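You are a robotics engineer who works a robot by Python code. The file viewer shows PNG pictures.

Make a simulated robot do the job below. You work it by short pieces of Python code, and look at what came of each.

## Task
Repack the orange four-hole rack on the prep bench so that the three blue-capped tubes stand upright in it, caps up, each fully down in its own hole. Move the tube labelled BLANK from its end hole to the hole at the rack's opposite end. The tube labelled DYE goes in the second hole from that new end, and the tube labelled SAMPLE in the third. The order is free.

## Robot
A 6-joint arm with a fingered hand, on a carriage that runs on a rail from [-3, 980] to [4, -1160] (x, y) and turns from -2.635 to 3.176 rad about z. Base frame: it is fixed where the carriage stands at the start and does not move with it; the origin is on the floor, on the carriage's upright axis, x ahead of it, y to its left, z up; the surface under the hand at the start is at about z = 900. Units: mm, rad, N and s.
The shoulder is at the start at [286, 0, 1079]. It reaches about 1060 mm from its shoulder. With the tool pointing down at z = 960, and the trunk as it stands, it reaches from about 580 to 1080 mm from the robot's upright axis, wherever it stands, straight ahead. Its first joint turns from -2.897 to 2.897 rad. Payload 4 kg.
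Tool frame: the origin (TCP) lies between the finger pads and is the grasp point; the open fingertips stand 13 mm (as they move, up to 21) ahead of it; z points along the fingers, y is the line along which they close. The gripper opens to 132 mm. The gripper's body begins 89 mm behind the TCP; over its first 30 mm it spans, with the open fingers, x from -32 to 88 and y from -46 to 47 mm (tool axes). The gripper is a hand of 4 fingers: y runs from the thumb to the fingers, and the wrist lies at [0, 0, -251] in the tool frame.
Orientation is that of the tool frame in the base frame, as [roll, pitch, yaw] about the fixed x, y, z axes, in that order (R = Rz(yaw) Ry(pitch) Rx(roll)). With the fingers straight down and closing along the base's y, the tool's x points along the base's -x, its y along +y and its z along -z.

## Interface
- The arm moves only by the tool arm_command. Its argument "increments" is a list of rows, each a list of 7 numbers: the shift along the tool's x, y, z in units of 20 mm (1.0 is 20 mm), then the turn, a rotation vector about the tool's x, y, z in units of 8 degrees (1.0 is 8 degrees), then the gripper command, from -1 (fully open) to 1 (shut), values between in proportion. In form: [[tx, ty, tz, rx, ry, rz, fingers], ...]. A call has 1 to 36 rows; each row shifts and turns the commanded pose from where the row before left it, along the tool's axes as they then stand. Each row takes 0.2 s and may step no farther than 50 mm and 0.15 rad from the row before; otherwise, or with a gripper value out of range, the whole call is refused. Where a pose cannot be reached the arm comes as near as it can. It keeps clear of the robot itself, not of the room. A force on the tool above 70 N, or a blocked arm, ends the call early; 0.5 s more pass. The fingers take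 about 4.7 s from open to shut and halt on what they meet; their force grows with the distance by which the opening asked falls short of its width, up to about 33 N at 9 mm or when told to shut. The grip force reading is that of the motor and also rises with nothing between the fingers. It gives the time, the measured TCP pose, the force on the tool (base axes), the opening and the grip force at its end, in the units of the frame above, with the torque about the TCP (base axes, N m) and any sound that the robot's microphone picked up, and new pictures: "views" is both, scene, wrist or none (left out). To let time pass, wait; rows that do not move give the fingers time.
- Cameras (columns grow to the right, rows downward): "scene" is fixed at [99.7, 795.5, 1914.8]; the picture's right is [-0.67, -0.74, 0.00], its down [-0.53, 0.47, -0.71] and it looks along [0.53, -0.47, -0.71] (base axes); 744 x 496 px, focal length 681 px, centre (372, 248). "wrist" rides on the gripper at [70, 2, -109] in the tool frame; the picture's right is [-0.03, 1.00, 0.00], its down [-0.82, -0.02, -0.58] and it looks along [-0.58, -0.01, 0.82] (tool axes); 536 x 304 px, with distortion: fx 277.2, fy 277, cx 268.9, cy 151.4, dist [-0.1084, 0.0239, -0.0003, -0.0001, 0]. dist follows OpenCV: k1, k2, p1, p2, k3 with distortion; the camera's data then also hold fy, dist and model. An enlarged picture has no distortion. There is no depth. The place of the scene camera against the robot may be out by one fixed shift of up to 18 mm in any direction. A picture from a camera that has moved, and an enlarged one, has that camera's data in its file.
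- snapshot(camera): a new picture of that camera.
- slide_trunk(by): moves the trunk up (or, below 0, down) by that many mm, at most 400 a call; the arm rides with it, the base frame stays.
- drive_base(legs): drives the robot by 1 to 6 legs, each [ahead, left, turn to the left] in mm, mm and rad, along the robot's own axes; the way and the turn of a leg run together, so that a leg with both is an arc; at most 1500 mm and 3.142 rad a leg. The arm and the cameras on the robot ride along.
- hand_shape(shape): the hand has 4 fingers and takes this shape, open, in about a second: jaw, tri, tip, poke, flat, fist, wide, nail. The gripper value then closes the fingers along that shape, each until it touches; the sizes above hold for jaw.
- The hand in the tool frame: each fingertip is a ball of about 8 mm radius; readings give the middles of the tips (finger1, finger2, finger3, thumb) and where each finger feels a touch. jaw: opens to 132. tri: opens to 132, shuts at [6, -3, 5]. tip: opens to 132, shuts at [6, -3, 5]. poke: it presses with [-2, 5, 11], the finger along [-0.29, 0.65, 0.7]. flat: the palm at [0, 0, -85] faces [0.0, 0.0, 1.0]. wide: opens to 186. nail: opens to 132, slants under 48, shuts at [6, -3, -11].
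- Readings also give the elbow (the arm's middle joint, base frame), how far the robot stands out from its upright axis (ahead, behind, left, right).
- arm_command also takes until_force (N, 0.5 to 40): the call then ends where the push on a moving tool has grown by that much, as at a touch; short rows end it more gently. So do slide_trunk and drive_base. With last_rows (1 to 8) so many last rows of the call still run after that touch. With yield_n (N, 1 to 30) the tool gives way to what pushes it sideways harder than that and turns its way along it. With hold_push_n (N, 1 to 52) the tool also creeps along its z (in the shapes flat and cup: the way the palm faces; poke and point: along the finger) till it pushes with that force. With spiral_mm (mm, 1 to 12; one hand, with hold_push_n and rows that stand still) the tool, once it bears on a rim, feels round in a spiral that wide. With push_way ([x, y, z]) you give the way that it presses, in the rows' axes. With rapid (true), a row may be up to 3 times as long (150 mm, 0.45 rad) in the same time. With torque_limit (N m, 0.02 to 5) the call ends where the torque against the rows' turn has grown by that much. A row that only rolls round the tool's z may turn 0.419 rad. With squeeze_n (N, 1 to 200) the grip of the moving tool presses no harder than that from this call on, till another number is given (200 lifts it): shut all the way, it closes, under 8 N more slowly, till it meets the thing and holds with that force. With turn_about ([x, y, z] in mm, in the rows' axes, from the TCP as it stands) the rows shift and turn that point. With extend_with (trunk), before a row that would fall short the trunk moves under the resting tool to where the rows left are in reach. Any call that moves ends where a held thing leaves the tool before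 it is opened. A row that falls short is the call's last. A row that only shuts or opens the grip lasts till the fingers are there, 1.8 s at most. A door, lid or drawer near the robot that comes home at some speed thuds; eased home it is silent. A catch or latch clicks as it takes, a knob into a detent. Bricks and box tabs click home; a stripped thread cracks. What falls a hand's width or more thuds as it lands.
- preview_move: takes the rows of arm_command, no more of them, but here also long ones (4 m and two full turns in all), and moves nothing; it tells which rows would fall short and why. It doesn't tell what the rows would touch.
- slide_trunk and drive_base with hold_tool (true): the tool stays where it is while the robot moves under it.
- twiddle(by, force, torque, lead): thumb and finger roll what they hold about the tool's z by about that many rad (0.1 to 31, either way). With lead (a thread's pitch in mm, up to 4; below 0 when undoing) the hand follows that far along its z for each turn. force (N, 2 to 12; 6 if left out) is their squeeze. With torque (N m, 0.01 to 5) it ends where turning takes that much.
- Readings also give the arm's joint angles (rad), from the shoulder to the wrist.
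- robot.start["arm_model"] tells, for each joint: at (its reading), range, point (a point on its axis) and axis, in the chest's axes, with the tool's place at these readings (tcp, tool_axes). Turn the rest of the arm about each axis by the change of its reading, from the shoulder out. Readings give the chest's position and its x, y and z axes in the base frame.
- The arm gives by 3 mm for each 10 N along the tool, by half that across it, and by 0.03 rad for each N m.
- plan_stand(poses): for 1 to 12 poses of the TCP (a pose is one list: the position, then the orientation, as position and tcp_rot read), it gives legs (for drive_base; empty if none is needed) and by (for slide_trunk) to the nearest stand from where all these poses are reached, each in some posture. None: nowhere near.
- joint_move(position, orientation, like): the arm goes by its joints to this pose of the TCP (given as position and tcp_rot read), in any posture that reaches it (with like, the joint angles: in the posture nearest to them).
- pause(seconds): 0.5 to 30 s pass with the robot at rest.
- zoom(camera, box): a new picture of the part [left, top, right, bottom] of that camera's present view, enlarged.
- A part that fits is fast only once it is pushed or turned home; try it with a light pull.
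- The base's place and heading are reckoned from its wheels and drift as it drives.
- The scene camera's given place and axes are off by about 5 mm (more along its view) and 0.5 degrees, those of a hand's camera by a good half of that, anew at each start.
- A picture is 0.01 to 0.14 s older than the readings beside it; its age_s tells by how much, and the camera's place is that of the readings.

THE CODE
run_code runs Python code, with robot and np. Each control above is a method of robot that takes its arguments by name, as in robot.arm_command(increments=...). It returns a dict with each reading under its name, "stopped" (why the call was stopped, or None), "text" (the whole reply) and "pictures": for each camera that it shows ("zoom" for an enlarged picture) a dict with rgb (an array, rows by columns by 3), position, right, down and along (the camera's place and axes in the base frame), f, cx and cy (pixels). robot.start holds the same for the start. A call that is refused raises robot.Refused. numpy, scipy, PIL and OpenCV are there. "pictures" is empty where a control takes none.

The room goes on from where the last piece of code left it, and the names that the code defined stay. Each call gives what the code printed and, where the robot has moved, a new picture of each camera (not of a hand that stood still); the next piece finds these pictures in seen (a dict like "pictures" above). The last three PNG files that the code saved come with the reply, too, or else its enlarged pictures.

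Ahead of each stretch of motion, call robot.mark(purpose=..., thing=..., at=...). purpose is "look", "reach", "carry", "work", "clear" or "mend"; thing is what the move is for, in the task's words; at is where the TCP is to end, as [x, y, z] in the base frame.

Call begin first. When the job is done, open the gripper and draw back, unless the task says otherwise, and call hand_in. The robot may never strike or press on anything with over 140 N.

Request:
begin()

```text
The code runs in /workdir/runs/start0.
time: 0.0
position: [589.0, 203.1, 1172.8]
tcp_rot: [-3.141, -0.001, 3.141]
wrist_force: [0.3, 0.1, 0.5]
torque: [0.02, 0.0, 0.01]
gripper_width: 131.8
finger_force: 0.1
shape: jaw
fingertips: [[17.6, 73.9, 5.1], [-17.3, 73.9, 5.5], [-18.0, -73.5, 5.5], [17.4, -74.3, 5.3]]
joint angles: [-0.588, -0.103, 0.0, 1.997, 0.0, 1.248, -0.983]
elbow: [285.2, -1.5, 1506.3]
trunk travel left (down, up): [-395.0, 233.0]
robot x, y, heading: [-2.8, 4.5, -0.005]
stands out: [646.0, 300.0, 1210.0, 1391.0]
chest position: [286.4, -0.0, 1080.2]
chest axes: [[1.0, 0.0, 0.0], [0.0, 1.0, 0.0], [0.0, 0.0, 1.0]]
at 0 s; pictures: scene, wrist
```

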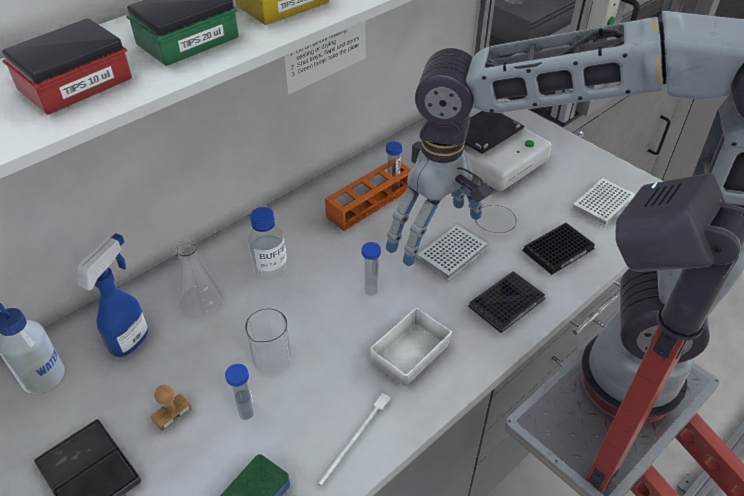

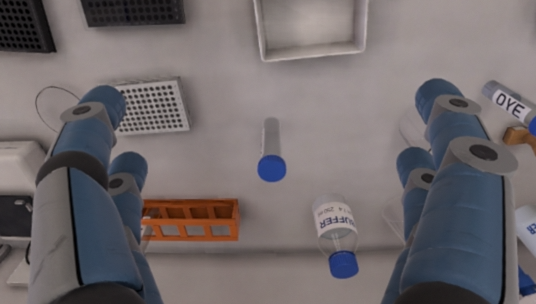

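```python
import json
from PIL import Image
s=robot.start
print(s.keys())
print(s['arm_model'])
for k,p in s['pictures'].items():
    print(k,{a:b for a,b in p.items() if a!='rgb'})
def save(p,n): Image.fromarray(p['rgb']).save(n)
z1=robot.zoom(camera='scene',box=[310,130,440,240])['pictures']['zoom']
z2=robot.zoom(camera='scene',box=[320,225,440,305])['pictures']['zoom']
z3=robot.zoom(camera='scene',box=[180,350,300,430])['pictures']['zoom']
for z in (z1,z2,z3): print({a:b for a,b in z.items() if a!='rgb'}, z['rgb'].shape)
```

```text
dict_keys(['stopped', 'text', 'time', 'position', 'tcp_rot', 'wrist_force', 'torque', 'gripper_width', 'finger_force', 'shape', 'fingertips', 'joint angles', 'elbow', 'trunk travel left (down, up)', 'robot x, y, heading', 'stands out', 'chest position', 'chest axes', 'pictures', 'arm_model'])
{'at': [-0.58887, -0.10297, 0.0, 1.99596, 0.0, 1.24861, -0.98192], 'range': [[-2.86234, 2.86234], [-1.46608, 2.05949], [0.0, 0.0], [0.03491, 2.56563], [-2.86234, 2.86234], [-2.00713, 2.00713], [-3.00197, 3.00197]], 'point': [[0.0, 0.0, -162.5], [0.0, 0.0, 0.0], [-10.9, -7.3, 126.5], [-3.1, -2.1, 425.9], [102.4, 68.4, 425.8], [304.0, 203.1, 344.8], [304.0, 203.1, 274.8]], 'axis': [[0.0, 0.0, -1.0], [-0.5554, 0.8316, 0.0], [0.0, 0.0, 0.0], [-0.5554, 0.8316, 0.0], [0.7888, 0.5268, -0.3166], [-0.5554, 0.8316, -0.0001], [0.0001, 0.0, -1.0]], 'slides': [False, False, False, False, False, False, False], 'tcp': [304.0, 203.0, 93.5], 'tool_axes': [[-1.0, -0.0001, -0.0001], [-0.0001, 1.0, 0.0], [0.0001, 0.0, -1.0]]}
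scene {'position': array([  99.7,  795.5, 1914.8]), 'right': array([-0.6674, -0.7447,  0.    ]), 'down': array([-0.5277,  0.473 , -0.7056]), 'along': array([ 0.5254, -0.4709, -0.7086]), 'f': 681.4, 'cx': 372.0, 'cy': 248.0, 'age_s': 0.033}
wrist {'position': array([ 520.4,  204.8, 1282.4]), 'right': array([2.580e-02, 9.997e-01, 8.000e-04]), 'down': array([ 0.8162, -0.0215,  0.5773]), 'along': array([ 0.5772, -0.0142, -0.8165]), 'f': 277.2, 'cx': 268.9, 'cy': 151.4, 'fy': 277.0, 'dist': array([-1.084e-01,  2.390e-02, -3.000e-04, -1.000e-04,  0.000e+00]), 'model': 'radial', 'age_s': 0.05}
{'position': array([  99.7,  795.5, 1914.8]), 'right': array([-0.6674, -0.7447,  0.    ]), 'down': array([-0.5277,  0.473 , -0.7056]), 'along': array([ 0.5254, -0.4709, -0.7086]), 'f': 3072.4, 'cx': 358.5, 'cy': 532.1, 'age_s': 0.033} (496, 744, 3)
{'position': array([  99.7,  795.5, 1914.8]), 'right': array([-0.6674, -0.7447,  0.    ]), 'down': array([-0.5277,  0.473 , -0.7056]), 'along': array([ 0.5254, -0.4709, -0.7086]), 'f': 4224.5, 'cx': 322.4, 'cy': 142.6, 'age_s': 0.033} (496, 744, 3)
{'position': array([  99.7,  795.5, 1914.8]), 'right': array([-0.6674, -0.7447,  0.    ]), 'down': array([-0.5277,  0.473 , -0.7056]), 'along': array([ 0.5254, -0.4709, -0.7086]), 'f': 4224.5, 'cx': 1190.4, 'cy': -632.4, 'age_s': 0.033} (496, 744, 3)
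at 0 s; pictures: 002_zoom.png, 003_zoom.png, 004_zoom.png
```

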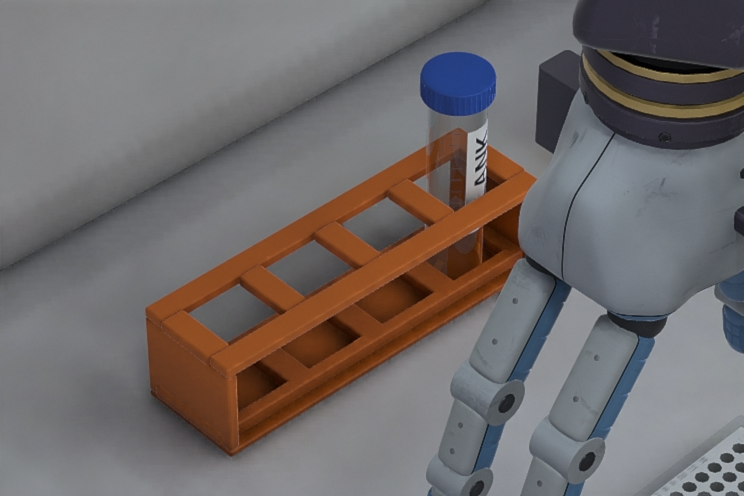

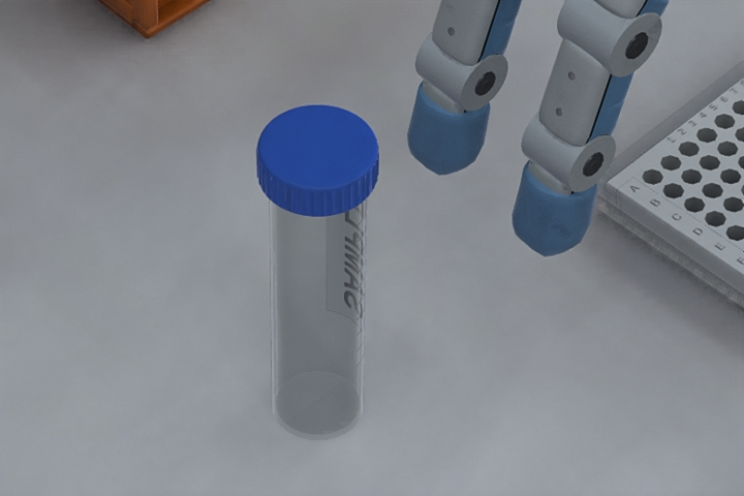

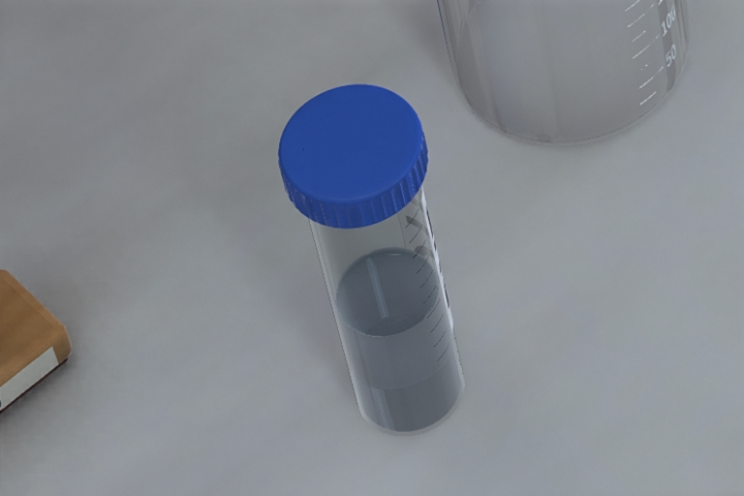

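```python
w1=robot.zoom(camera='wrist',box=[130,180,250,260])['pictures']['zoom']
w2=robot.zoom(camera='wrist',box=[215,108,335,188])['pictures']['zoom']
w3=robot.zoom(camera='wrist',box=[446,70,536,145])['pictures']['zoom']
for z in (w1,w2,w3): print({a:b for a,b in z.items() if a!='rgb'}, z['rgb'].shape)
```

```text
{'position': array([ 520.4,  204.8, 1282.4]), 'right': array([2.580e-02, 9.997e-01, 8.000e-04]), 'down': array([ 0.8162, -0.0215,  0.5773]), 'along': array([ 0.5772, -0.0142, -0.8165]), 'f': 998.9, 'cx': 563.6, 'cy': -103.3, 'age_s': 0.05} (306, 536, 3)
{'position': array([ 520.4,  204.8, 1282.4]), 'right': array([2.580e-02, 9.997e-01, 8.000e-04]), 'down': array([ 0.8162, -0.0215,  0.5773]), 'along': array([ 0.5772, -0.0142, -0.8165]), 'f': 1051.8, 'cx': 244.3, 'cy': 166.1, 'age_s': 0.05} (306, 536, 3)
{'position': array([ 520.4,  204.8, 1282.4]), 'right': array([2.580e-02, 9.997e-01, 8.000e-04]), 'down': array([ 0.8162, -0.0215,  0.5773]), 'along': array([ 0.5772, -0.0142, -0.8165]), 'f': 1016.3, 'cx': -584.0, 'cy': 330.5, 'age_s': 0.05} (306, 536, 3)
at 0 s; pictures: 005_zoom.png, 006_zoom.png, 007_zoom.png
```

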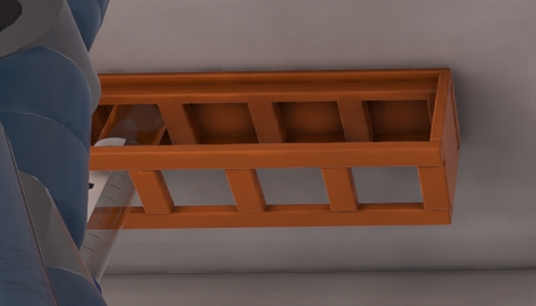

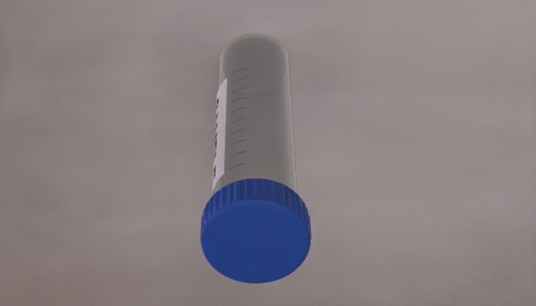

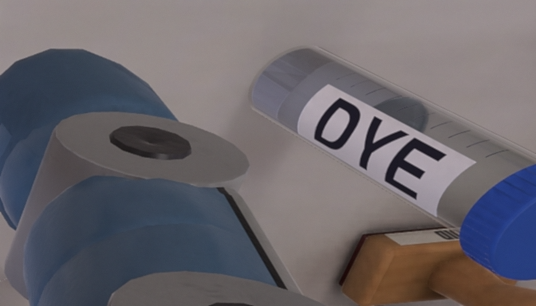

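```python
import cv2
np.set_printoptions(precision=2,suppress=True,linewidth=160)
def ray(p,u,v):
    if 'dist' in p and p.get('dist') is not None:
        K=np.array([[p['f'],0,p['cx']],[0,p.get('fy',p['f']),p['cy']],[0,0,1]])
        x,y=cv2.undistortPoints(np.array([[[u,v]]],float),K,np.array(p['dist']))[0,0]
    else:
        x=(u-p['cx'])/p['f'];y=(v-p['cy'])/p['f']
    d=np.array(p['along'])+x*np.array(p['right'])+y*np.array(p['down'])
    return np.array(p['position'],float),d/np.linalg.norm(d)
def onz(p,u,v,z):
    o,d=ray(p,u,v);return o+d*(z-o[2])/d[2]
def tri(*obs):
    A=np.zeros((3,3));b=np.zeros(3);rs=[ray(*o) for o in obs]
    for o,d in rs:
        M=np.eye(3)-np.outer(d,d);A+=M;b+=M@o
    X=np.linalg.solve(A,b)
    return X,[ (np.eye(3)-np.outer(d,d))@(X-o) for o,d in rs]
def proj(p,X):
    X=np.atleast_2d(X)-np.array(p['position'])
    c=np.stack([X@np.array(p['right']),X@np.array(p['down']),X@np.array(p['along'])],1)
    if 'dist' in p and p.get('dist') is not None:
        K=np.array([[p['f'],0,p['cx']],[0,p.get('fy',p['f']),p['cy']],[0,0,1]])
        return cv2.projectPoints(c,np.zeros(3),np.zeros(3),K,np.array(p['dist']))[0][:,0]
    return np.stack([p['cx']+p['f']*c[:,0]/c[:,2],p['cy']+p['f']*c[:,1]/c[:,2]],1)
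print('sample cap',tri((z2,318,147),(w2,255,241)))
print('sample bot',tri((z2,318,405),(w2,254,62)))
print('dye bot',tri((z3,411,386),(w3,288,83)))
print('rack top corner far +y',tri((z1,146,309),(w1,451,224)))
print('rack top corner near +y',tri((z1,228,368),(w1,442,148)))
print('rack bot corner near +y',tri((z1,231,456),(w1,451,70)))
for z in (900,):
    print(onz(z2,318,405,z),onz(w2,254,62,z),onz(z3,411,386,z),onz(w3,288,83,z),onz(z1,231,456,z),onz(w1,451,70,z))
# fingertips
print(s['fingertips'])
from scipy.spatial.transform import Rotation as Rot
def RT(r): return Rot.from_euler('xyz',r['tcp_rot']).as_matrix(),np.array(r['position'],float)
R,t=RT(s)
tips=np.array(s['fingertips'])@R.T+t
print(tips,proj(z2,tips),proj(s['pictures']['scene'],tips),proj(s['pictures']['wrist'],tips))
```

```text
sample cap (array([ 757.09,  201.83, 1010.06]), [array([-8.04,  0.97, -6.6 ]), array([ 8.04, -0.97,  6.6 ])])
sample bot (array([748.93, 205.04, 903.66]), [array([-9.99, -1.49, -5.67]), array([9.99, 1.49, 5.67])])
dye bot (array([687.52, 543.52, 906.44]), [array([-7.84, -1.2 , -4.35]), array([7.84, 1.2 , 4.35])])
rack top corner far +y (array([1000.83,  125.56,  933.24]), [array([-3.94,  3.42, -6.02]), array([ 3.94, -3.42,  6.02])])
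rack top corner near +y (array([935.73, 127.05, 936.95]), [array([-5.73,  3.49, -7.38]), array([ 5.73, -3.49,  7.38])])
rack bot corner near +y (array([932.58, 128.3 , 883.29]), [array([-6.47,  2.47, -6.91]), array([ 6.47, -2.47,  6.91])])
[765.04 201.07 900.  ] [737.79 203.55 900.  ] [701.77 542.02 900.  ] [680.56 544.17 900.  ] [931.02 132.24 900.  ] [902.51 135.08 900.  ]
[[17.6, 73.9, 5.1], [-17.3, 73.9, 5.5], [-18.0, -73.5, 5.5], [17.4, -74.3, 5.3]]
[[ 571.44  277.01 1167.67]
 [ 606.34  276.99 1167.24]
 [ 606.95  129.59 1167.33]
 [ 571.55  128.81 1167.56]] [[ 617.22  279.04]
 [ 517.39  202.99]
 [ 921.45  -67.67]
 [1025.25   -0.97]] [[419.55 270.01]
 [403.45 257.74]
 [468.63 214.08]
 [485.37 224.84]] [[428.85  94.48]
 [409.28 155.36]
 [132.86 162.22]
 [108.77 102.32]]
at 0 s; pictures: none, as the robot has not moved
```

```python
z4=robot.zoom(camera='scene',box=[375,180,505,270])['pictures']['zoom']
z5=robot.zoom(camera='scene',box=[350,295,480,390])['pictures']['zoom']
w4=robot.zoom(camera='wrist',box=[245,0,385,80])['pictures']['zoom']
print(proj(z4,tips))
```

```text
[[259.26 496.08]
 [170.52 428.48]
 [529.69 187.9 ]
 [621.95 247.18]]
at 0 s; pictures: 008_zoom.png, 009_zoom.png, 010_zoom.png
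```

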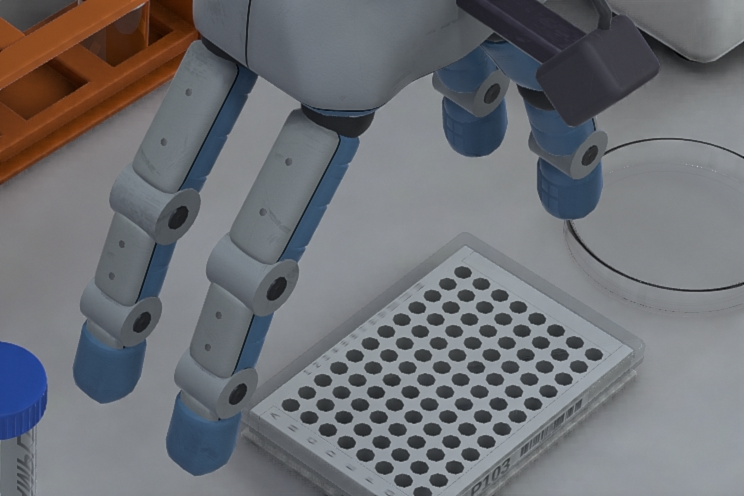

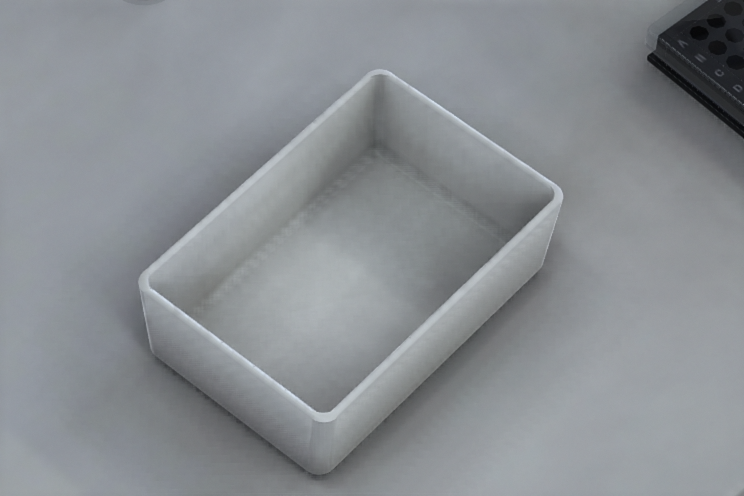

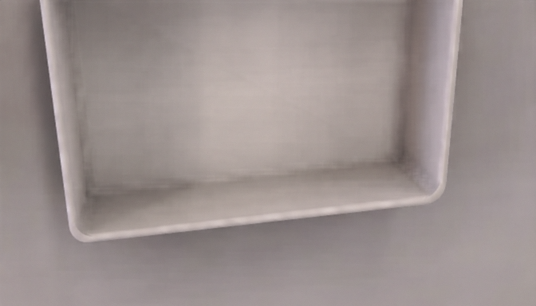

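```python
from scipy.optimize import least_squares
def corr(p,c):
    # c: shift (camera axes), rotvec (camera axes)
    q=dict(p);A=np.stack([p['right'],p['down'],p['along']],1)
    q['position']=np.array(p['position'])+A@c[:3]
    A2=A@Rot.from_rotvec(c[3:]).as_matrix()
    q['right'],q['down'],q['along']=A2.T
    return q
def isw(p): return abs(p['position'][2]-1914.8)>1
pts={
 'scap':[(z2,318,147),(w2,255,241)],
 'sbot':[(z2,318,405),(w2,254,62)],
 'dbot':[(z3,411,386),(w3,288,83)],
 'r1':[(z1,146,309),(w1,451,224)],
 'r2':[(z1,228,368),(w1,442,148)],
 'r3':[(z1,231,456),(w1,451,70)],
 'tr1':[(z5,380,72),(w4,79,238)],
 'tr2':[(z5,143,282),(w4,438,198)],
}
known=[(z4,200,443,tips[0]),(z4,107,371,tips[1]),(z4,474,127,tips[2]),(z4,570,188,tips[3])]
def BA(pts,known,extra=None):
    names=list(pts)
    x0=np.r_[np.zeros(12),np.concatenate([tri(*pts[n])[0] for n in names])]
    def f(x):
        cs,cw=x[:6],x[6:12];P=dict(zip(names,x[12:].reshape(-1,3)))
        r=[cs[:3]/12,cs[3:]/0.009,cw[:3]/2.5,cw[3:]/0.005]
        for n in names:
            for p,u,v in pts[n]:
                q=corr(p,cw if isw(p) else cs);d=np.linalg.norm(P[n]-q['position'])
                r.append((proj(q,P[n])[0]-[u,v])*d/p['f']/0.8)
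        for p,u,v,X in known:
            q=corr(p,cw if isw(p) else cs);d=np.linalg.norm(X-q['position'])
            r.append((proj(q,X)[0]-[u,v])*d/p['f']/1.5)
        if extra: r.append(np.array(extra(P)))
        return np.concatenate(r)
    sol=least_squares(f,x0)
    return sol.x[:6],sol.x[6:12],dict(zip(names,sol.x[12:].reshape(-1,3))),sol
def ex(P): return [(P['sbot'][2]-P['dbot'][2])/1,(P['sbot'][2]-P['r3'][2])/1,(P['sbot'][2]-900)/5,*((P['scap']-P['sbot'])[:2]/0.5),(P['r1'][2]-P['r2'][2]),(P['tr1'][2]-P['tr2'][2])]
cs,cw,P,sol=BA(pts,known,ex)
print(cs[:3],np.degrees(cs[3:]),cw[:3],np.degrees(cw[3:]),sol.cost)
for k,v in P.items(): print(k,v)
print(sol.fun)
```

```text
[10.35 10.29  9.19] [-0.28  0.35  0.3 ] [ 0.12 -1.8   0.61] [ 0.   -0.16 -0.22] 7.0233530398988595
scap [ 735.63  202.6  1016.76]
sbot [735.51 202.63 901.72]
dbot [676.6  537.92 902.29]
r1 [954.74 135.17 956.45]
r2 [896.78 135.18 956.7 ]
r3 [897.74 134.7  901.82]
tr1 [622.69 194.95 941.01]
tr2 [611.91 316.76 941.18]
[ 0.86  0.86  0.77 -0.55  0.68  0.59  0.05 -0.72  0.24  0.   -0.56 -0.77  0.53 -0.07  0.52 -0.08  0.62 -0.07  0.41  0.85 -0.13  0.41 -0.27  0.02  0.3  -0.49
  0.43 -0.13 -0.21  1.15 -0.65  0.72 -0.26 -0.45  0.   -0.55 -0.26 -0.44  0.03 -0.42 -0.65 -0.24 -0.33 -0.56  0.07 -0.65  0.77  0.25  0.04  0.65 -0.61  0.19
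 -0.57 -0.09  0.34  0.23 -0.06 -0.24 -0.17]
at 0 s; pictures: none, as the robot has not moved
```

```python
Z1,Z2,Z3=[corr(z,cs) for z in (z1,z2,z3)];W1,W2,W3=[corr(z,cw) for z in (w1,w2,w3)]
S0=corr(s['pictures']['scene'],cs)
zt=956.5
print('wrist holes')
for c in [(423,204),(418,167),(351,168),(358,204),(329,204),(321,168),(257,169),(265,205),(236,205),(226,169),(162,170),(174,206)]:
    print(c,onz(W1,*c,zt))
print('scene holes')
for c in [(186,311),(240,279),(283,312),(228,344),(262,265),(313,235),(357,266),(305,298),(337,222),(385,192),(431,223),(380,252),(409,179),(455,210),(525,170),(486,142)]:
    print(c,onz(Z1,*c,zt))
print('blank cap',[onz(Z1,458,75,z) for z in (1017,1019,1021)])
print('dye cap',onz(Z3,351,143,1017))
print('cap dia',np.linalg.norm(onz(Z2,257,150,1017)-onz(Z2,379,150,1017)),np.linalg.norm(onz(W2,200,237,1015)-onz(W2,311,237,1015)))
print('tube dia',np.linalg.norm(onz(Z2,272,405,902)-onz(Z2,365,405,902)))
print('beaker',onz(S0,271,355,902),'bottle',onz(S0,269,262,902),'flask',onz(S0,201,298,902),'stamp',onz(S0,172,414,902))
print('beaker top',[onz(S0,266,326,z) for z in (980,990,1000)])
print('wall',onz(S0,230,225,902),onz(S0,330,168,902))
print('shelf edge',[ (onz(S0,200,84,z),onz(S0,400,4,z)) for z in (1250,1300,1350)])
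robot.zoom(camera='scene',box=[200,0,560,240]);robot.zoom(camera='scene',box=[130,200,400,440])
```

```text
wrist holes
(423, 204) [938.38 122.06 956.5 ]
(418, 167) [909.88 122.61 956.5 ]
(351, 168) [909.97  89.49 956.5 ]
(358, 204) [937.73  88.96 956.5 ]
(329, 204) [937.45  74.19 956.5 ]
(321, 168) [909.68  74.68 956.5 ]
(257, 169) [909.8   42.94 956.5 ]
(265, 205) [937.61  41.41 956.5 ]
(236, 205) [937.32  26.6  956.5 ]
(226, 169) [909.5   27.61 956.5 ]
(162, 170) [909.62  -4.24 956.5 ]
(174, 206) [937.5   -5.26 956.5 ]
scene holes
(186, 311) [940.8  122.86 956.5 ]
(240, 279) [941.14  89.44 956.5 ]
(283, 312) [909.95  89.98 956.5 ]
(228, 344) [910.27 123.35 956.5 ]
(262, 265) [941.8   75.15 956.5 ]
(313, 235) [942.01  42.7  956.5 ]
(357, 266) [911.09  42.45 956.5 ]
(305, 298) [910.46  75.85 956.5 ]
(337, 222) [941.49  27.74 956.5 ]
(385, 192) [942.68  -4.66 956.5 ]
(431, 223) [910.62  -5.09 956.5 ]
(380, 252) [911.29  27.52 956.5 ]
(409, 179) [942.15 -20.07 956.5 ]
(455, 210) [909.95 -20.33 956.5 ]
(525, 170) [909.12 -66.74 956.5 ]
(486, 142) [937.74 -67.91 956.5 ]
blank cap [array([ 929.16,  -38.65, 1017.  ]), array([ 927.26,  -36.78, 1019.  ]), array([ 925.37,  -34.91, 1021.  ])]
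dye cap [ 676.38  537.88 1017.  ]
cap dia 35.79201359152374 36.080746411526604
tube dia 29.10410562231083
beaker [743.03 438.12 902.  ] bottle [930.43 304.98 902.  ] flask [941.14 458.12 902.  ] stamp [757.23 630.67 902.  ]
beaker top [array([746.63, 435.89, 980.  ]), array([739.52, 439.72, 990.  ]), array([ 732.42,  443.54, 1000.  ])]
wall [1074.23  301.88  902.  ] [1079.09   20.69  902.  ]
shelf edge [(array([1069.41,  306.73, 1250.  ]), array([1052.76, -165.88, 1250.  ])), (array([ 994.36,  343.72, 1300.  ]), array([ 978.99,  -92.59, 1300.  ])), (array([ 919.31,  380.71, 1350.  ]), array([ 905.21,  -19.31, 1350.  ]))]
at 0 s; pictures: 011_zoom.png, 012_zoom.png
```

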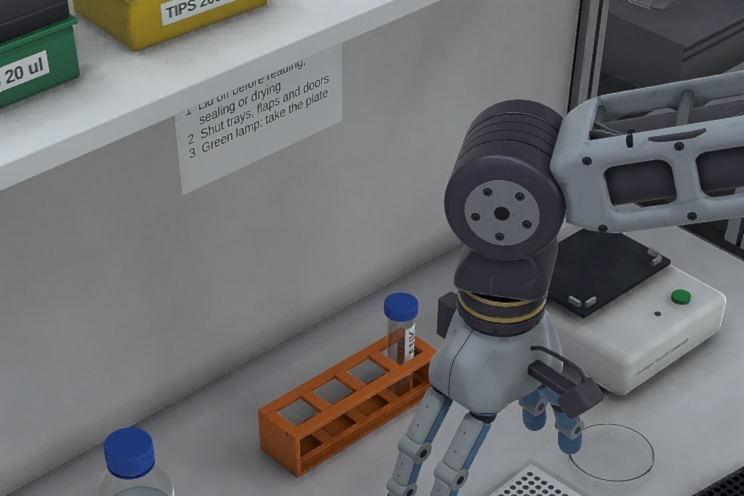

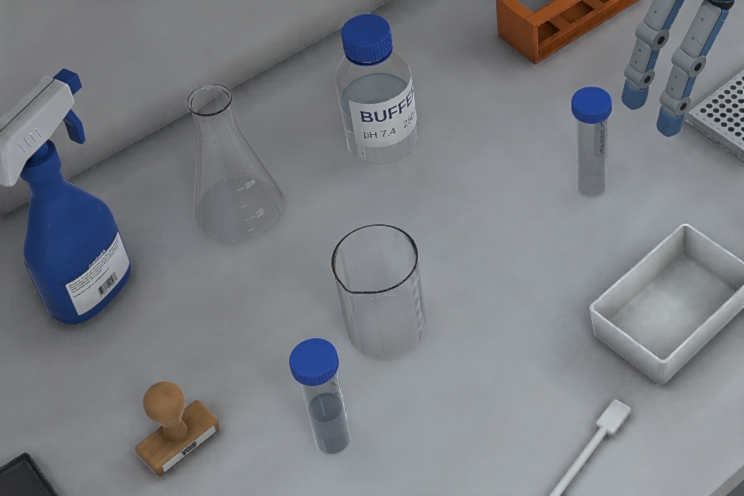

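```python
z6=robot.zoom(camera='scene',box=[0,0,270,190])['pictures']['zoom']
z7=robot.zoom(camera='scene',box=[240,0,520,170])['pictures']['zoom']
w5=robot.zoom(camera='wrist',box=[150,170,400,304])['pictures']['zoom']
```

```text
at 0 s; pictures: 013_zoom.png, 014_zoom.png, 015_zoom.png
```

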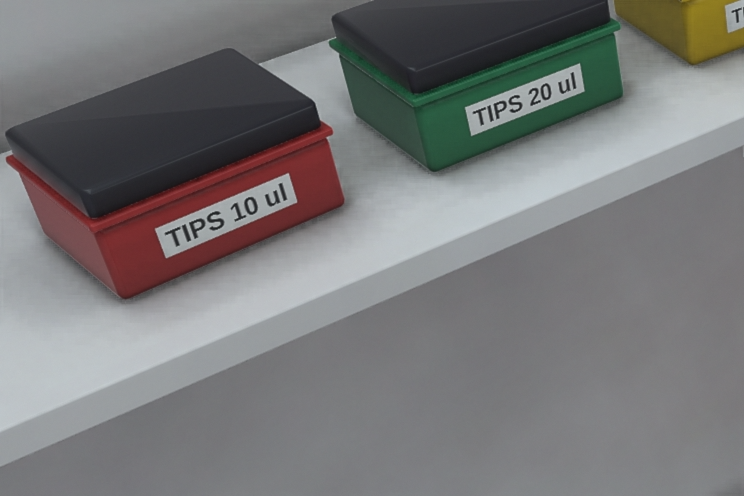

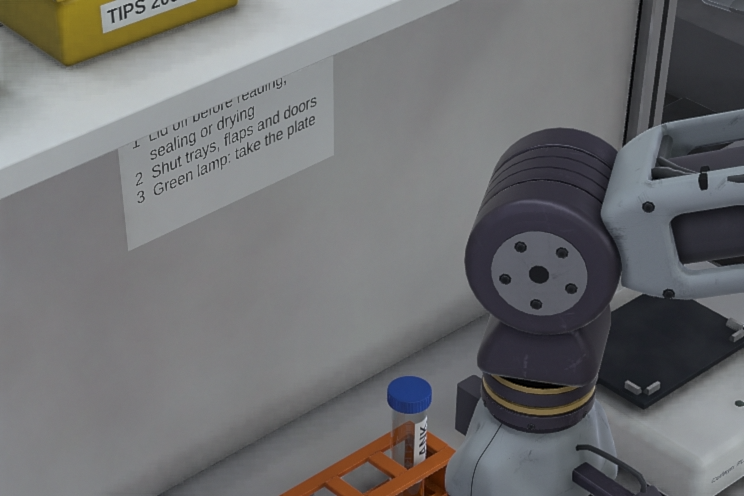

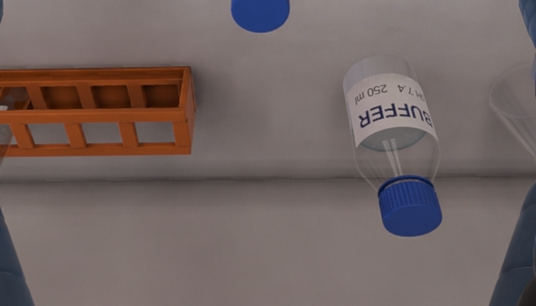

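```python
Z6,Z7=corr(z6,cs),corr(z7,cs);W5=corr(w5,cw)
print('wall',onz(W5,100,180,902),onz(W5,300,178,902),onz(W5,500,175,902),onz(Z7,165,492,902),onz(Z7,480,318,902))
def onx(p,u,v,x):
    o,d=ray(p,u,v);return o+d*(x-o[0])/d[0]
for xw in (1070,1080,1100):
    a=onx(Z6,262,63,xw);b=onx(Z6,330,40,xw);c=onx(Z6,3,153,xw)
    print(xw,a,b,c)
    z=a[2]
    f1=onz(Z6,0,433,z);f2=onz(Z6,744,115,z)
    print(' front top',f1,f2,onz(Z7,400,0,z),' bottom',onx(Z6,0,467,f1[0]),onx(Z6,744,142,f2[0]))
    print(' box',onz(Z6,125,299,z),onz(Z6,345,205,z),onz(Z6,45,235,z))
```

```text
wall [1071.98   16.9   902.  ] [1072.49  241.33  902.  ] [1071.15  462.84  902.  ] [1074.19  106.98  902.  ] [1074.03 -273.46  902.  ]
1070 [1070.    446.31 1410.55] [1070.    403.63 1410.14] [1070.    595.   1410.73]
 front top [ 834.26  688.89 1410.55] [ 837.03  278.12 1410.55] [ 835.8    70.9  1410.55]  bottom [ 834.26  695.06 1394.7 ] [ 837.03  279.89 1394.83]
 box [ 896.08  604.6  1410.55] [ 901.09  485.38 1410.55] [ 976.93  610.45 1410.55]
1080 [1080.    442.81 1405.53] [1080.    399.7  1405.12] [1080.    593.02 1405.72]
 front top [ 841.85  687.88 1405.53] [ 844.65  272.9  1405.53] [ 843.41   63.56 1405.53]  bottom [ 841.85  694.11 1389.52] [ 844.65  274.69 1389.65]
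 box [ 904.3   602.72 1405.53] [ 909.36  482.28 1405.53] [ 985.97  608.63 1405.53]
1100 [1100.    435.81 1395.5 ] [1100.    391.83 1395.08] [1100.    589.07 1395.69]
 front top [ 857.02  685.84 1395.5 ] [ 859.88  262.46 1395.5 ] [ 858.61   48.89 1395.5 ]  bottom [ 857.02  692.2  1379.16] [ 859.88  264.29 1379.3 ]
 box [ 920.74  598.96 1395.5 ] [ 925.91  476.08 1395.5 ] [1004.07  604.99 1395.5 ]
at 0 s; pictures: none, as the robot has not moved
```

```python
z8=robot.zoom(camera='scene',box=[400,0,700,200])['pictures']['zoom'];Z8=corr(z8,cs)
im=z8['rgb'].copy()
wc=t+R@[0,0,-251];ax=np.array([-0.5554,0.8316,0]);e1=np.array([0.8316,0.5554,0]);e2=np.array([0,0,1.])
th=np.linspace(0,2*np.pi,60)
def poly(im,p,X,col,closed=True):
    cv2.polylines(im,[np.round(proj(p,X)*16).astype(np.int32)],closed,col,1,cv2.LINE_AA,4)
for o in (-38,38):
    poly(im,Z8,wc+o*ax+40*(np.outer(np.cos(th),e1)+np.outer(np.sin(th),e2)),(255,0,0))
fa=np.array([0.7888,0.5268,-0.3166]);up=np.cross(fa,ax)
for d in (90,200):
    poly(im,Z8,np.array([wc-d*fa+a*ax*30+b*up*30 for a,b in((1,1),(1,-1),(-1,-1),(-1,1))]),(0,255,0))
Image.fromarray(im).save('a.png')
z9=robot.zoom(camera='scene',box=[450,270,744,496])['pictures']['zoom'];save(z9,'b.png')
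print('bench edge',onz(S0,490,391,902),onz(S0,620,276,902))
for z in (700,750,800): print(z,onz(S0,507,421,z),onz(S0,719,381,z))
```

```text
bench edge [431.12 206.34 902.  ] [ 432.02 -186.21  902.  ]
700 [431.55 116.53 700.  ] [ 195.4  -281.54  700.  ]
750 [417.42 144.5  750.  ] [ 191.11 -237.    750.  ]
800 [403.29 172.46 800.  ] [ 186.81 -192.46  800.  ]
at 0 s; pictures: a.png, b.png
```

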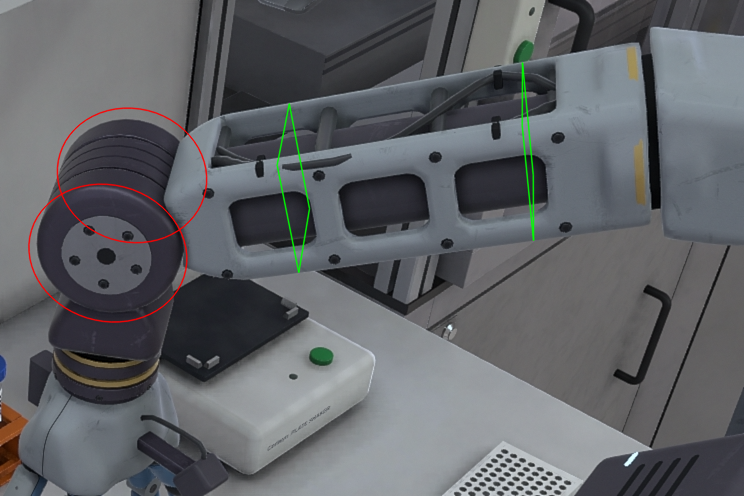

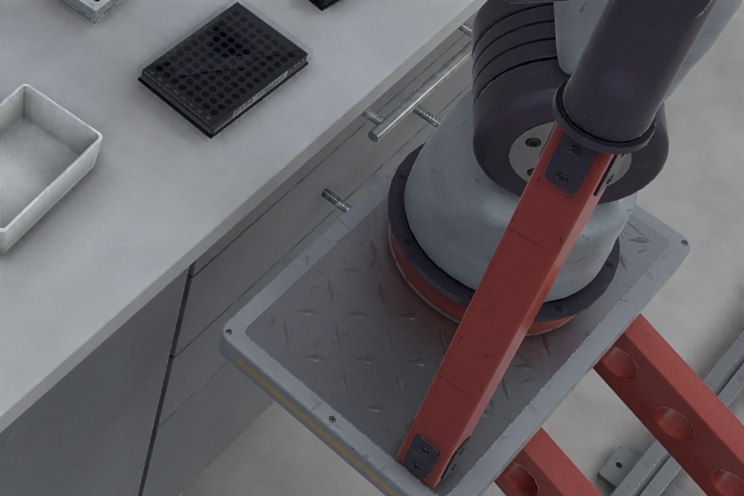

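```python
from scipy.spatial.transform import Slerp
am=s['arm_model']
def fk(q,chest=np.array([286.4,0,1080.2])):
    T=np.eye(4);Ts=[]
    for i in range(7):
        a=np.array(am['axis'][i]);p=np.array(am['point'][i])
        M=np.eye(4)
        if np.linalg.norm(a)>0:
            r=Rot.from_rotvec(a/np.linalg.norm(a)*(q[i]-am['at'][i])).as_matrix();M[:3,:3]=r;M[:3,3]=p-r@p
        T=T@M;Ts.append(T)
    tcp=T[:3,:3]@am['tcp']+T[:3,3]+chest
    Rt=T[:3,:3]@np.array(am['tool_axes']).T
    w=Ts[4][:3,:3]@am['point'][5]+Ts[4][:3,3]+chest
    fa=Ts[4][:3,:3]@am['axis'][4];wa=Ts[4][:3,:3]@am['axis'][5]
    return tcp,Rt,w,fa,wa
def ik(p,Rm,q0):
    idx=[0,1,3,4,5,6]
    def f(x):
        q=np.zeros(7);q[idx]=x;a,b=fk(q)[:2]
        return np.r_[a-p,300*Rot.from_matrix(b@Rm.T).as_rotvec()]
    so=least_squares(f,np.array(q0)[idx]);q=np.zeros(7);q[idx]=so.x;return q
def shelf_clear(q,chest=np.array([286.4,0,1080.2])):
    tcp,Rt,w,fa,wa=fk(q,chest);up=np.cross(fa,wa)
    X=[w-d*fa+a*wa*30+b*up*31 for d in np.arange(0,330,3) for a in(-1,1) for b in(-1,1)]
    X+=[w+a*wa*38+38*(np.cos(t_)*fa+np.sin(t_)*up) for a in(-1,1) for t_ in np.linspace(0,6.28,60)]
    X=np.array(X);dx=np.maximum(837-X[:,0],0);dz=1392-X[:,2]
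    d=np.where(dx>0,np.hypot(dx,np.maximum(dz,0)),dz)
    return d.min()
def Rdown(yaw_deg,lean_deg=0):
    return Rot.from_euler('y',-np.radians(lean_deg)).as_matrix()@Rot.from_euler('xyz',[np.pi,0,np.radians(yaw_deg)]).as_matrix()
RD=Rdown(90);print(RD)
q0=np.array(s['joint angles'])
for y in (-36,106):
  for z in (1012,1050,1068,1075):
    for lean in (0,5):
        q=ik(np.array([926,y,z]),Rdown(90,lean),q0);print(y,z,lean,q,round(shelf_clear(q),1))
def g_of(w): return float(np.clip(1-w/66,-1,1))
def rounded(wps,r):
    wps=[np.array(w,float) for w in wps];out=[wps[0]]
    rs=r if hasattr(r,'__len__') else [r]*(len(wps)-2)
    for i in range(1,len(wps)-1):
        a,b,c=wps[i-1],wps[i],wps[i+1];la,lc=np.linalg.norm(a-b),np.linalg.norm(c-b)
        ri=rs[i-1];ra,rc=ri if hasattr(ri,'__len__') else (ri,ri)
        p0=b+(a-b)/la*min(ra,la*(0.95 if i==1 else .5));p2=b+(c-b)/lc*min(rc,lc*(0.95 if i==len(wps)-2 else .5))
        for u in np.linspace(0,1,20): out.append((1-u)**2*p0+2*u*(1-u)*b+u*u*p2)
    out.append(wps[-1]);return np.array(out)
def plan(st,wps,R1,v=30,r=30,rot=(0,1),nmin=3,acc=9):
    R0,p0=RT(st);C=rounded([p0]+list(wps),r)
    L=np.r_[0,np.cumsum(np.linalg.norm(np.diff(C,axis=0),axis=1))]
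    sl=Slerp([0,1],Rot.from_matrix([R0,R1]));ang=Rot.from_matrix(R0.T@R1).magnitude()
    for n in range(nmin,80):
        k=np.arange(n);w=np.minimum(np.minimum(k+.6,n-k-.4)*acc,v)
        if w.sum()<L[-1]: continue
        u=np.cumsum(w)/w.sum();ur=np.clip((u-rot[0])/(rot[1]-rot[0]),0,1)
        if (np.diff(np.r_[0,ur])*ang).max()<0.13: break
    Pp=np.stack([np.interp(u*L[-1],L,C[:,i]) for i in range(3)],1)
    return list(zip(Pp,sl(ur).as_matrix()))
def rows_of(st,poses,g):
    Rc,pc=RT(st);rows=[]
    for i,(p,Rm) in enumerate(poses):
        gi=g[min(i,len(g)-1)] if hasattr(g,'__len__') else g
        rows.append([*(Rc.T@(p-pc)/20),*(Rot.from_matrix(Rc.T@Rm).as_rotvec()/np.radians(8)),gi]);Rc,pc=Rm,p
    return [[float(x) for x in r] for r in rows]
def check(st,poses,show=False):
    q=np.array(st['joint angles']);m=[]
    for p,Rm in poses:
        q=ik(p,Rm,q);m.append(shelf_clear(q))
        if show: print(p,round(m[-1],1))
    return min(m)
def rep(r):
    for k in ('stopped','time','position','tcp_rot','wrist_force','torque','gripper_width','finger_force','fingertips','joint angles','chest position'): print(k,r.get(k))
    print('shelf',round(shelf_clear(np.array(r['joint angles']),np.array(r['chest position'])),1))
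st=s
poses=plan(st,[[820,20,1058],[926,-36,1052]],RD,v=32,r=110,rot=(0,.92))
print(len(poses),check(st,poses,True))
rows=rows_of(st,poses,g_of(54))
print(robot.preview_move(increments=rows)['text'])
```

```text
[[ 0.  1.  0.]
 [ 1. -0. -0.]
 [ 0.  0. -1.]]
-36 1012 0 [ 0.06  0.64  0.    1.39  0.    1.11 -0.06] 43.5
-36 1012 5 [ 0.06  0.59  0.    1.48  0.01  0.98 -0.06] 48.9
-36 1050 0 [ 0.06  0.61  0.    1.34  0.    1.19 -0.06] 19.4
-36 1050 5 [ 0.06  0.56  0.    1.43  0.01  1.06 -0.06] 24.2
-36 1068 0 [ 0.06  0.6   0.    1.31  0.    1.23 -0.06] 7.2
-36 1068 5 [ 0.06  0.55  0.    1.4   0.01  1.1  -0.06] 11.5
-36 1075 0 [ 0.06  0.6   0.    1.3   0.    1.25 -0.06] 2.4
-36 1075 5 [ 0.06  0.54  0.    1.39  0.01  1.12 -0.06] 6.5
106 1012 0 [-0.16  0.66  0.    1.36  0.    1.12  0.16] 43.6
106 1012 5 [-0.17  0.61  0.    1.45 -0.02  0.99  0.18] 48.1
106 1050 0 [-0.16  0.63  0.    1.3   0.    1.2   0.16] 19.6
106 1050 5 [-0.17  0.58  0.    1.4  -0.02  1.08  0.18] 23.5
106 1068 0 [-0.16  0.62  0.    1.28  0.    1.25  0.16] 7.4
106 1068 5 [-0.17  0.57  0.    1.37 -0.02  1.12  0.18] 10.9
106 1075 0 [-0.16  0.62  0.    1.26  0.    1.26  0.16] 2.5
106 1075 5 [-0.17  0.56  0.    1.36 -0.02  1.13  0.18] 5.9
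[ 592.9   200.01 1170.86] 191.2
[ 603.31  191.76 1165.69] 181.2
[ 620.22  178.35 1157.28] 165.1
[ 643.35  160.02 1145.79] 143.2
[ 666.48  141.69 1134.3 ] 121.5
[ 689.6   123.36 1122.8 ] 100.9
[ 712.73  105.02 1111.31] 81.7
[ 735.86   86.69 1099.82] 64.9
[ 759.32   68.49 1088.81] 51.1
[ 783.62   50.66 1079.11] 41.0
[ 808.77   33.27 1070.87] 36.4
[ 834.69   16.39 1064.08] 37.2
[ 861.29    0.05 1058.77] 31.1
[ 888.49  -15.7  1054.93] 24.6
[ 908.72  -26.82 1053.06] 20.6
[ 921.28  -33.51 1052.27] 18.7
[ 926.  -36. 1052.] 18.1
17 18.057875887091217
every row is in reach
fingertips at the last pose, as now bent (base frame): [[1001.0, -18.0, 1047.0], [1001.0, -54.0, 1047.0], [853.0, -54.0, 1047.0], [853.0, -18.0, 1047.0]]
at 0 s; pictures: scene, wrist
```

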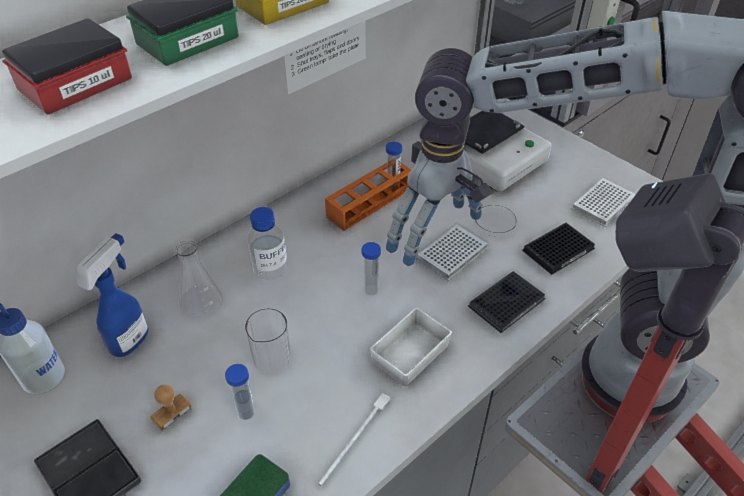

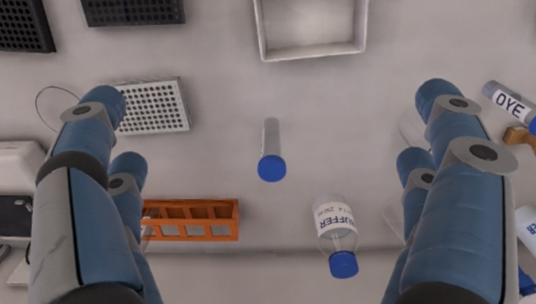

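```python
Z9=corr(z9,cs)
for xf in (445,455,465):
    a=onx(Z9,438,123,xf);b=onx(Z9,325,193,xf)
    print('xf',xf,'stem ends',onx(Z9,366,112,xf),'->',onz(Z9,385,124,onx(Z9,366,112,xf)[2]),'| 2nd',onx(Z9,416,109,xf),'| 3rd',b)
for z in (810,820,830): print(z,onz(Z9,219,335,z),onz(Z9,691,243,z),onz(Z9,380,185,z))
# link direction: assume it lies in a plane y=const
def ony(p,u,v,y):
    o,d=ray(p,u,v);return o+d*(y-o[1])/d[1]
for y in (-60,-100,-140): print(ony(Z9,640,318,y),ony(Z9,744,420,y))
for dz in (0,-60,-90,-110):
    ch=np.array([286.4+8*(dz<0),0,1080.2+dz])
    q=ik(np.array([926,50,1070.])-(ch-[286.4,0,1080.2]),RD,q0);print(dz,q,shelf_clear(q,ch))
robot.zoom(camera='scene',box=[540,275,660,375]);
```

```text
xf 445 stem ends [445.   -62.39 852.27] -> [425.59 -63.69 852.27] | 2nd [ 445.   -174.65  761.86] | 3rd [445.   -31.99 758.12]
xf 455 stem ends [455.   -86.5  822.55] -> [435.04 -87.84 822.55] | 2nd [ 455.   -201.94  729.57] | 3rd [455.   -55.24 725.73]
xf 465 stem ends [ 465.   -110.62  792.82] -> [ 444.48 -111.99  792.82] | 2nd [ 465.   -229.24  697.29] | 3rd [465.   -78.49 693.33]
810 [401.  183.6 810. ] [ 185.16 -185.3   810.  ] [401.38 -37.88 810.  ]
820 [398.17 189.14 820.  ] [ 184.31 -176.37  820.  ] [398.55 -30.31 820.  ]
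830 [395.33 194.68 830.  ] [ 183.45 -167.45  830.  ] [395.71 -22.73 830.  ]
[174.69 -60.   842.05] [ 75.95 -60.   813.48]
[ 178.58 -100.    792.12] [  75.18 -100.    762.21]
[ 182.47 -140.    742.18] [  74.42 -140.    710.93]
0 [-0.08  0.6   0.    1.3   0.    1.24  0.08] 5.812467622712322
-60 [-0.08  0.55  0.    1.22  0.    1.36  0.08] 19.32312481531027
-90 [-0.08  0.55  0.    1.15  0.    1.44  0.08] 27.107191849143135
-110 [-0.08  0.55  0.    1.1   0.    1.49  0.08] 32.31784835537158
at 0 s; pictures: 020_zoom.png
```

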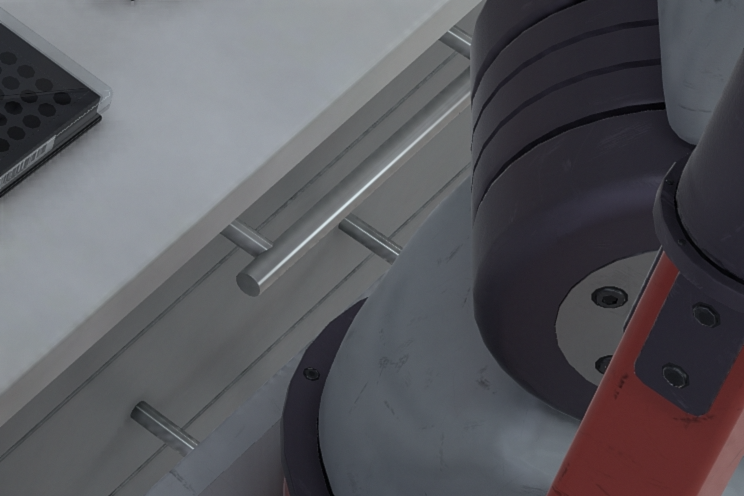

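```python
robot.mark(purpose='reach',thing='tube labelled BLANK',at=[926,-36,1013])
st=robot.slide_trunk(by=-70);rep(st);print(st['text'])
CH0=np.array([286.4,0,1080.2])
def check(st,poses,show=False):
    q=np.array(st['joint angles']);ch=np.array(st['chest position']);m=[]
    for p,Rm in poses:
        q=ik(p-(ch-CH0),Rm,q);m.append(shelf_clear(q,ch))
        if show: print(p,round(m[-1],1))
    return min(m)
poses=plan(st,[[820,20,1060],[926,-36,1052]],RD,v=32,r=110,rot=(0,.92))
c=check(st,poses);print(c)
if st['stopped'] is None and c>20 and abs(st['position'][2]-1103)<10:
    st=robot.arm_command(increments=rows_of(st,poses,g_of(54)));rep(st)
```

```text
stopped None
time 1.4
position [589.7, 203.8, 1102.9]
tcp_rot [-3.141, -0.001, 3.141]
wrist_force [0.0, 0.1, -0.2]
torque [0.02, 0.02, 0.01]
gripper_width 131.8
finger_force 0.1
fingertips [[17.6, 73.9, 5.1], [-17.3, 73.9, 5.5], [-18.0, -73.5, 5.5], [17.4, -74.3, 5.3]]
joint angles [-0.623, -0.145, 0.0, 2.037, 0.0, 1.25, -0.948]
chest position [307.2, 0.4, 1009.4]
shelf 197.3
time: 1.4
position: [589.7, 203.8, 1102.9]
tcp_rot: [-3.141, -0.001, 3.141]
wrist_force: [0.0, 0.1, -0.2]
torque: [0.02, 0.02, 0.01]
gripper_width: 131.8
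finger_force: 0.1
shape: jaw
fingertips: [[17.6, 73.9, 5.1], [-17.3, 73.9, 5.5], [-18.0, -73.5, 5.5], [17.4, -74.3, 5.3]]
joint angles: [-0.623, -0.145, 0.0, 2.037, 0.0, 1.25, -0.948]
elbow: [289.1, -15.2, 1434.7]
trunk travel left (down, up): [-325.0, 303.0]
robot x, y, heading: [-2.8, 4.5, -0.005]
stands out: [646.0, 300.0, 1210.0, 1391.0]
chest position: [307.2, 0.4, 1009.4]
chest axes: [[1.0, 0.0, -0.0001], [0.0, 1.0, 0.0], [0.0001, 0.0, 1.0]]
32.509154678167455
stopped None
time 5.3
position [926.8, -36.0, 1053.0]
tcp_rot [3.141, 0.002, 1.573]
wrist_force [0.1, -0.1, -0.1]
torque [0.0, 0.0, -0.02]
gripper_width 54.5
finger_force 0.2
fingertips [[18.7, 35.1, 4.9], [-17.9, 35.3, 4.6], [-17.6, -35.7, 4.7], [17.9, -34.8, 4.8]]
joint angles [0.059, 0.524, 0.0, 1.297, -0.002, 1.321, -0.059]
chest position [307.1, 0.4, 1009.5]
shelf 33.2
at 5 s; pictures: scene, wrist
```

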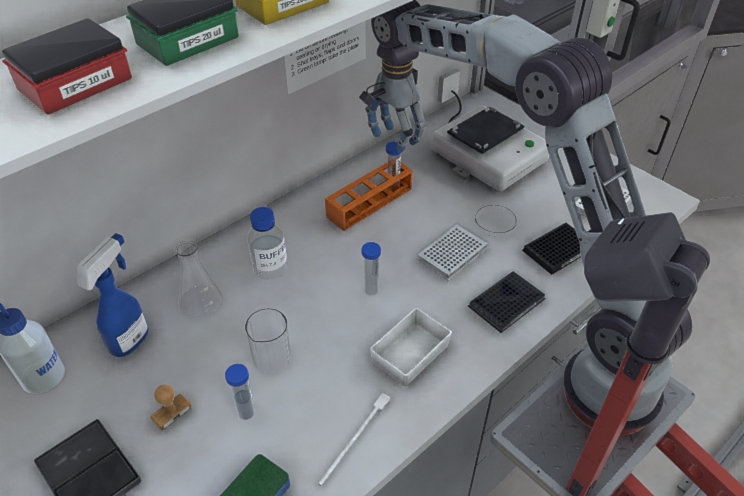

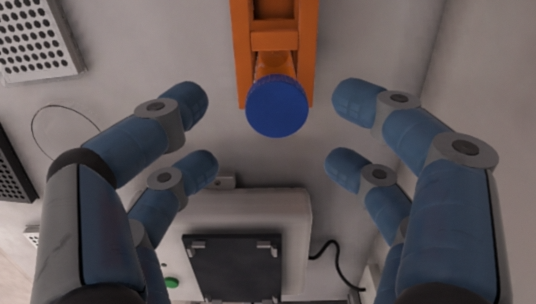

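```python
stA=st
wa1=robot.zoom(camera='wrist',box=[150,0,400,142])['pictures']['zoom']
wa2=robot.zoom(camera='wrist',box=[150,65,400,207])['pictures']['zoom']
za1=robot.zoom(camera='scene',box=[320,95,470,200])['pictures']['zoom']
R,t=RT(st);tipsA=np.array(st['fingertips'])@R.T+t
def circ(c,r,n=60):
    th=np.linspace(0,2*np.pi,n);return np.array(c)+r*np.stack([np.cos(th),np.sin(th),0*th],1)
def big(p,k=2):
    q=dict(p);q['rgb']=cv2.resize(p['rgb'],None,fx=k,fy=k,interpolation=cv2.INTER_CUBIC)
    q['f']=p['f']*k;q['cx']=(p['cx']+.5)*k-.5;q['cy']=(p['cy']+.5)*k-.5
    if 'fy' in p:q['fy']=p['fy']*k
    return q
def ball(im,p,X,r,col):
    d=X-p['position'];d/=np.linalg.norm(d);a=np.cross(d,[1,0,0]);a/=np.linalg.norm(a);b=np.cross(d,a)
    th=np.linspace(0,2*np.pi,40);poly(im,p,X+r*(np.outer(np.cos(th),a)+np.outer(np.sin(th),b)),col)
for p,c,n in ((wa1,cw,'a.png'),(wa2,cw,'b.png'),(za1,cs,'c.png')):
    q=big(corr(p,c));im=q['rgb'].copy()
    for X in tipsA: ball(im,q,X,8,(255,255,0))
    poly(im,q,circ([927.3,-36.8,1019],18),(0,255,0))
    Image.fromarray(im).save(n)
```

```text
at 5 s; pictures: a.png, b.png, c.png
```

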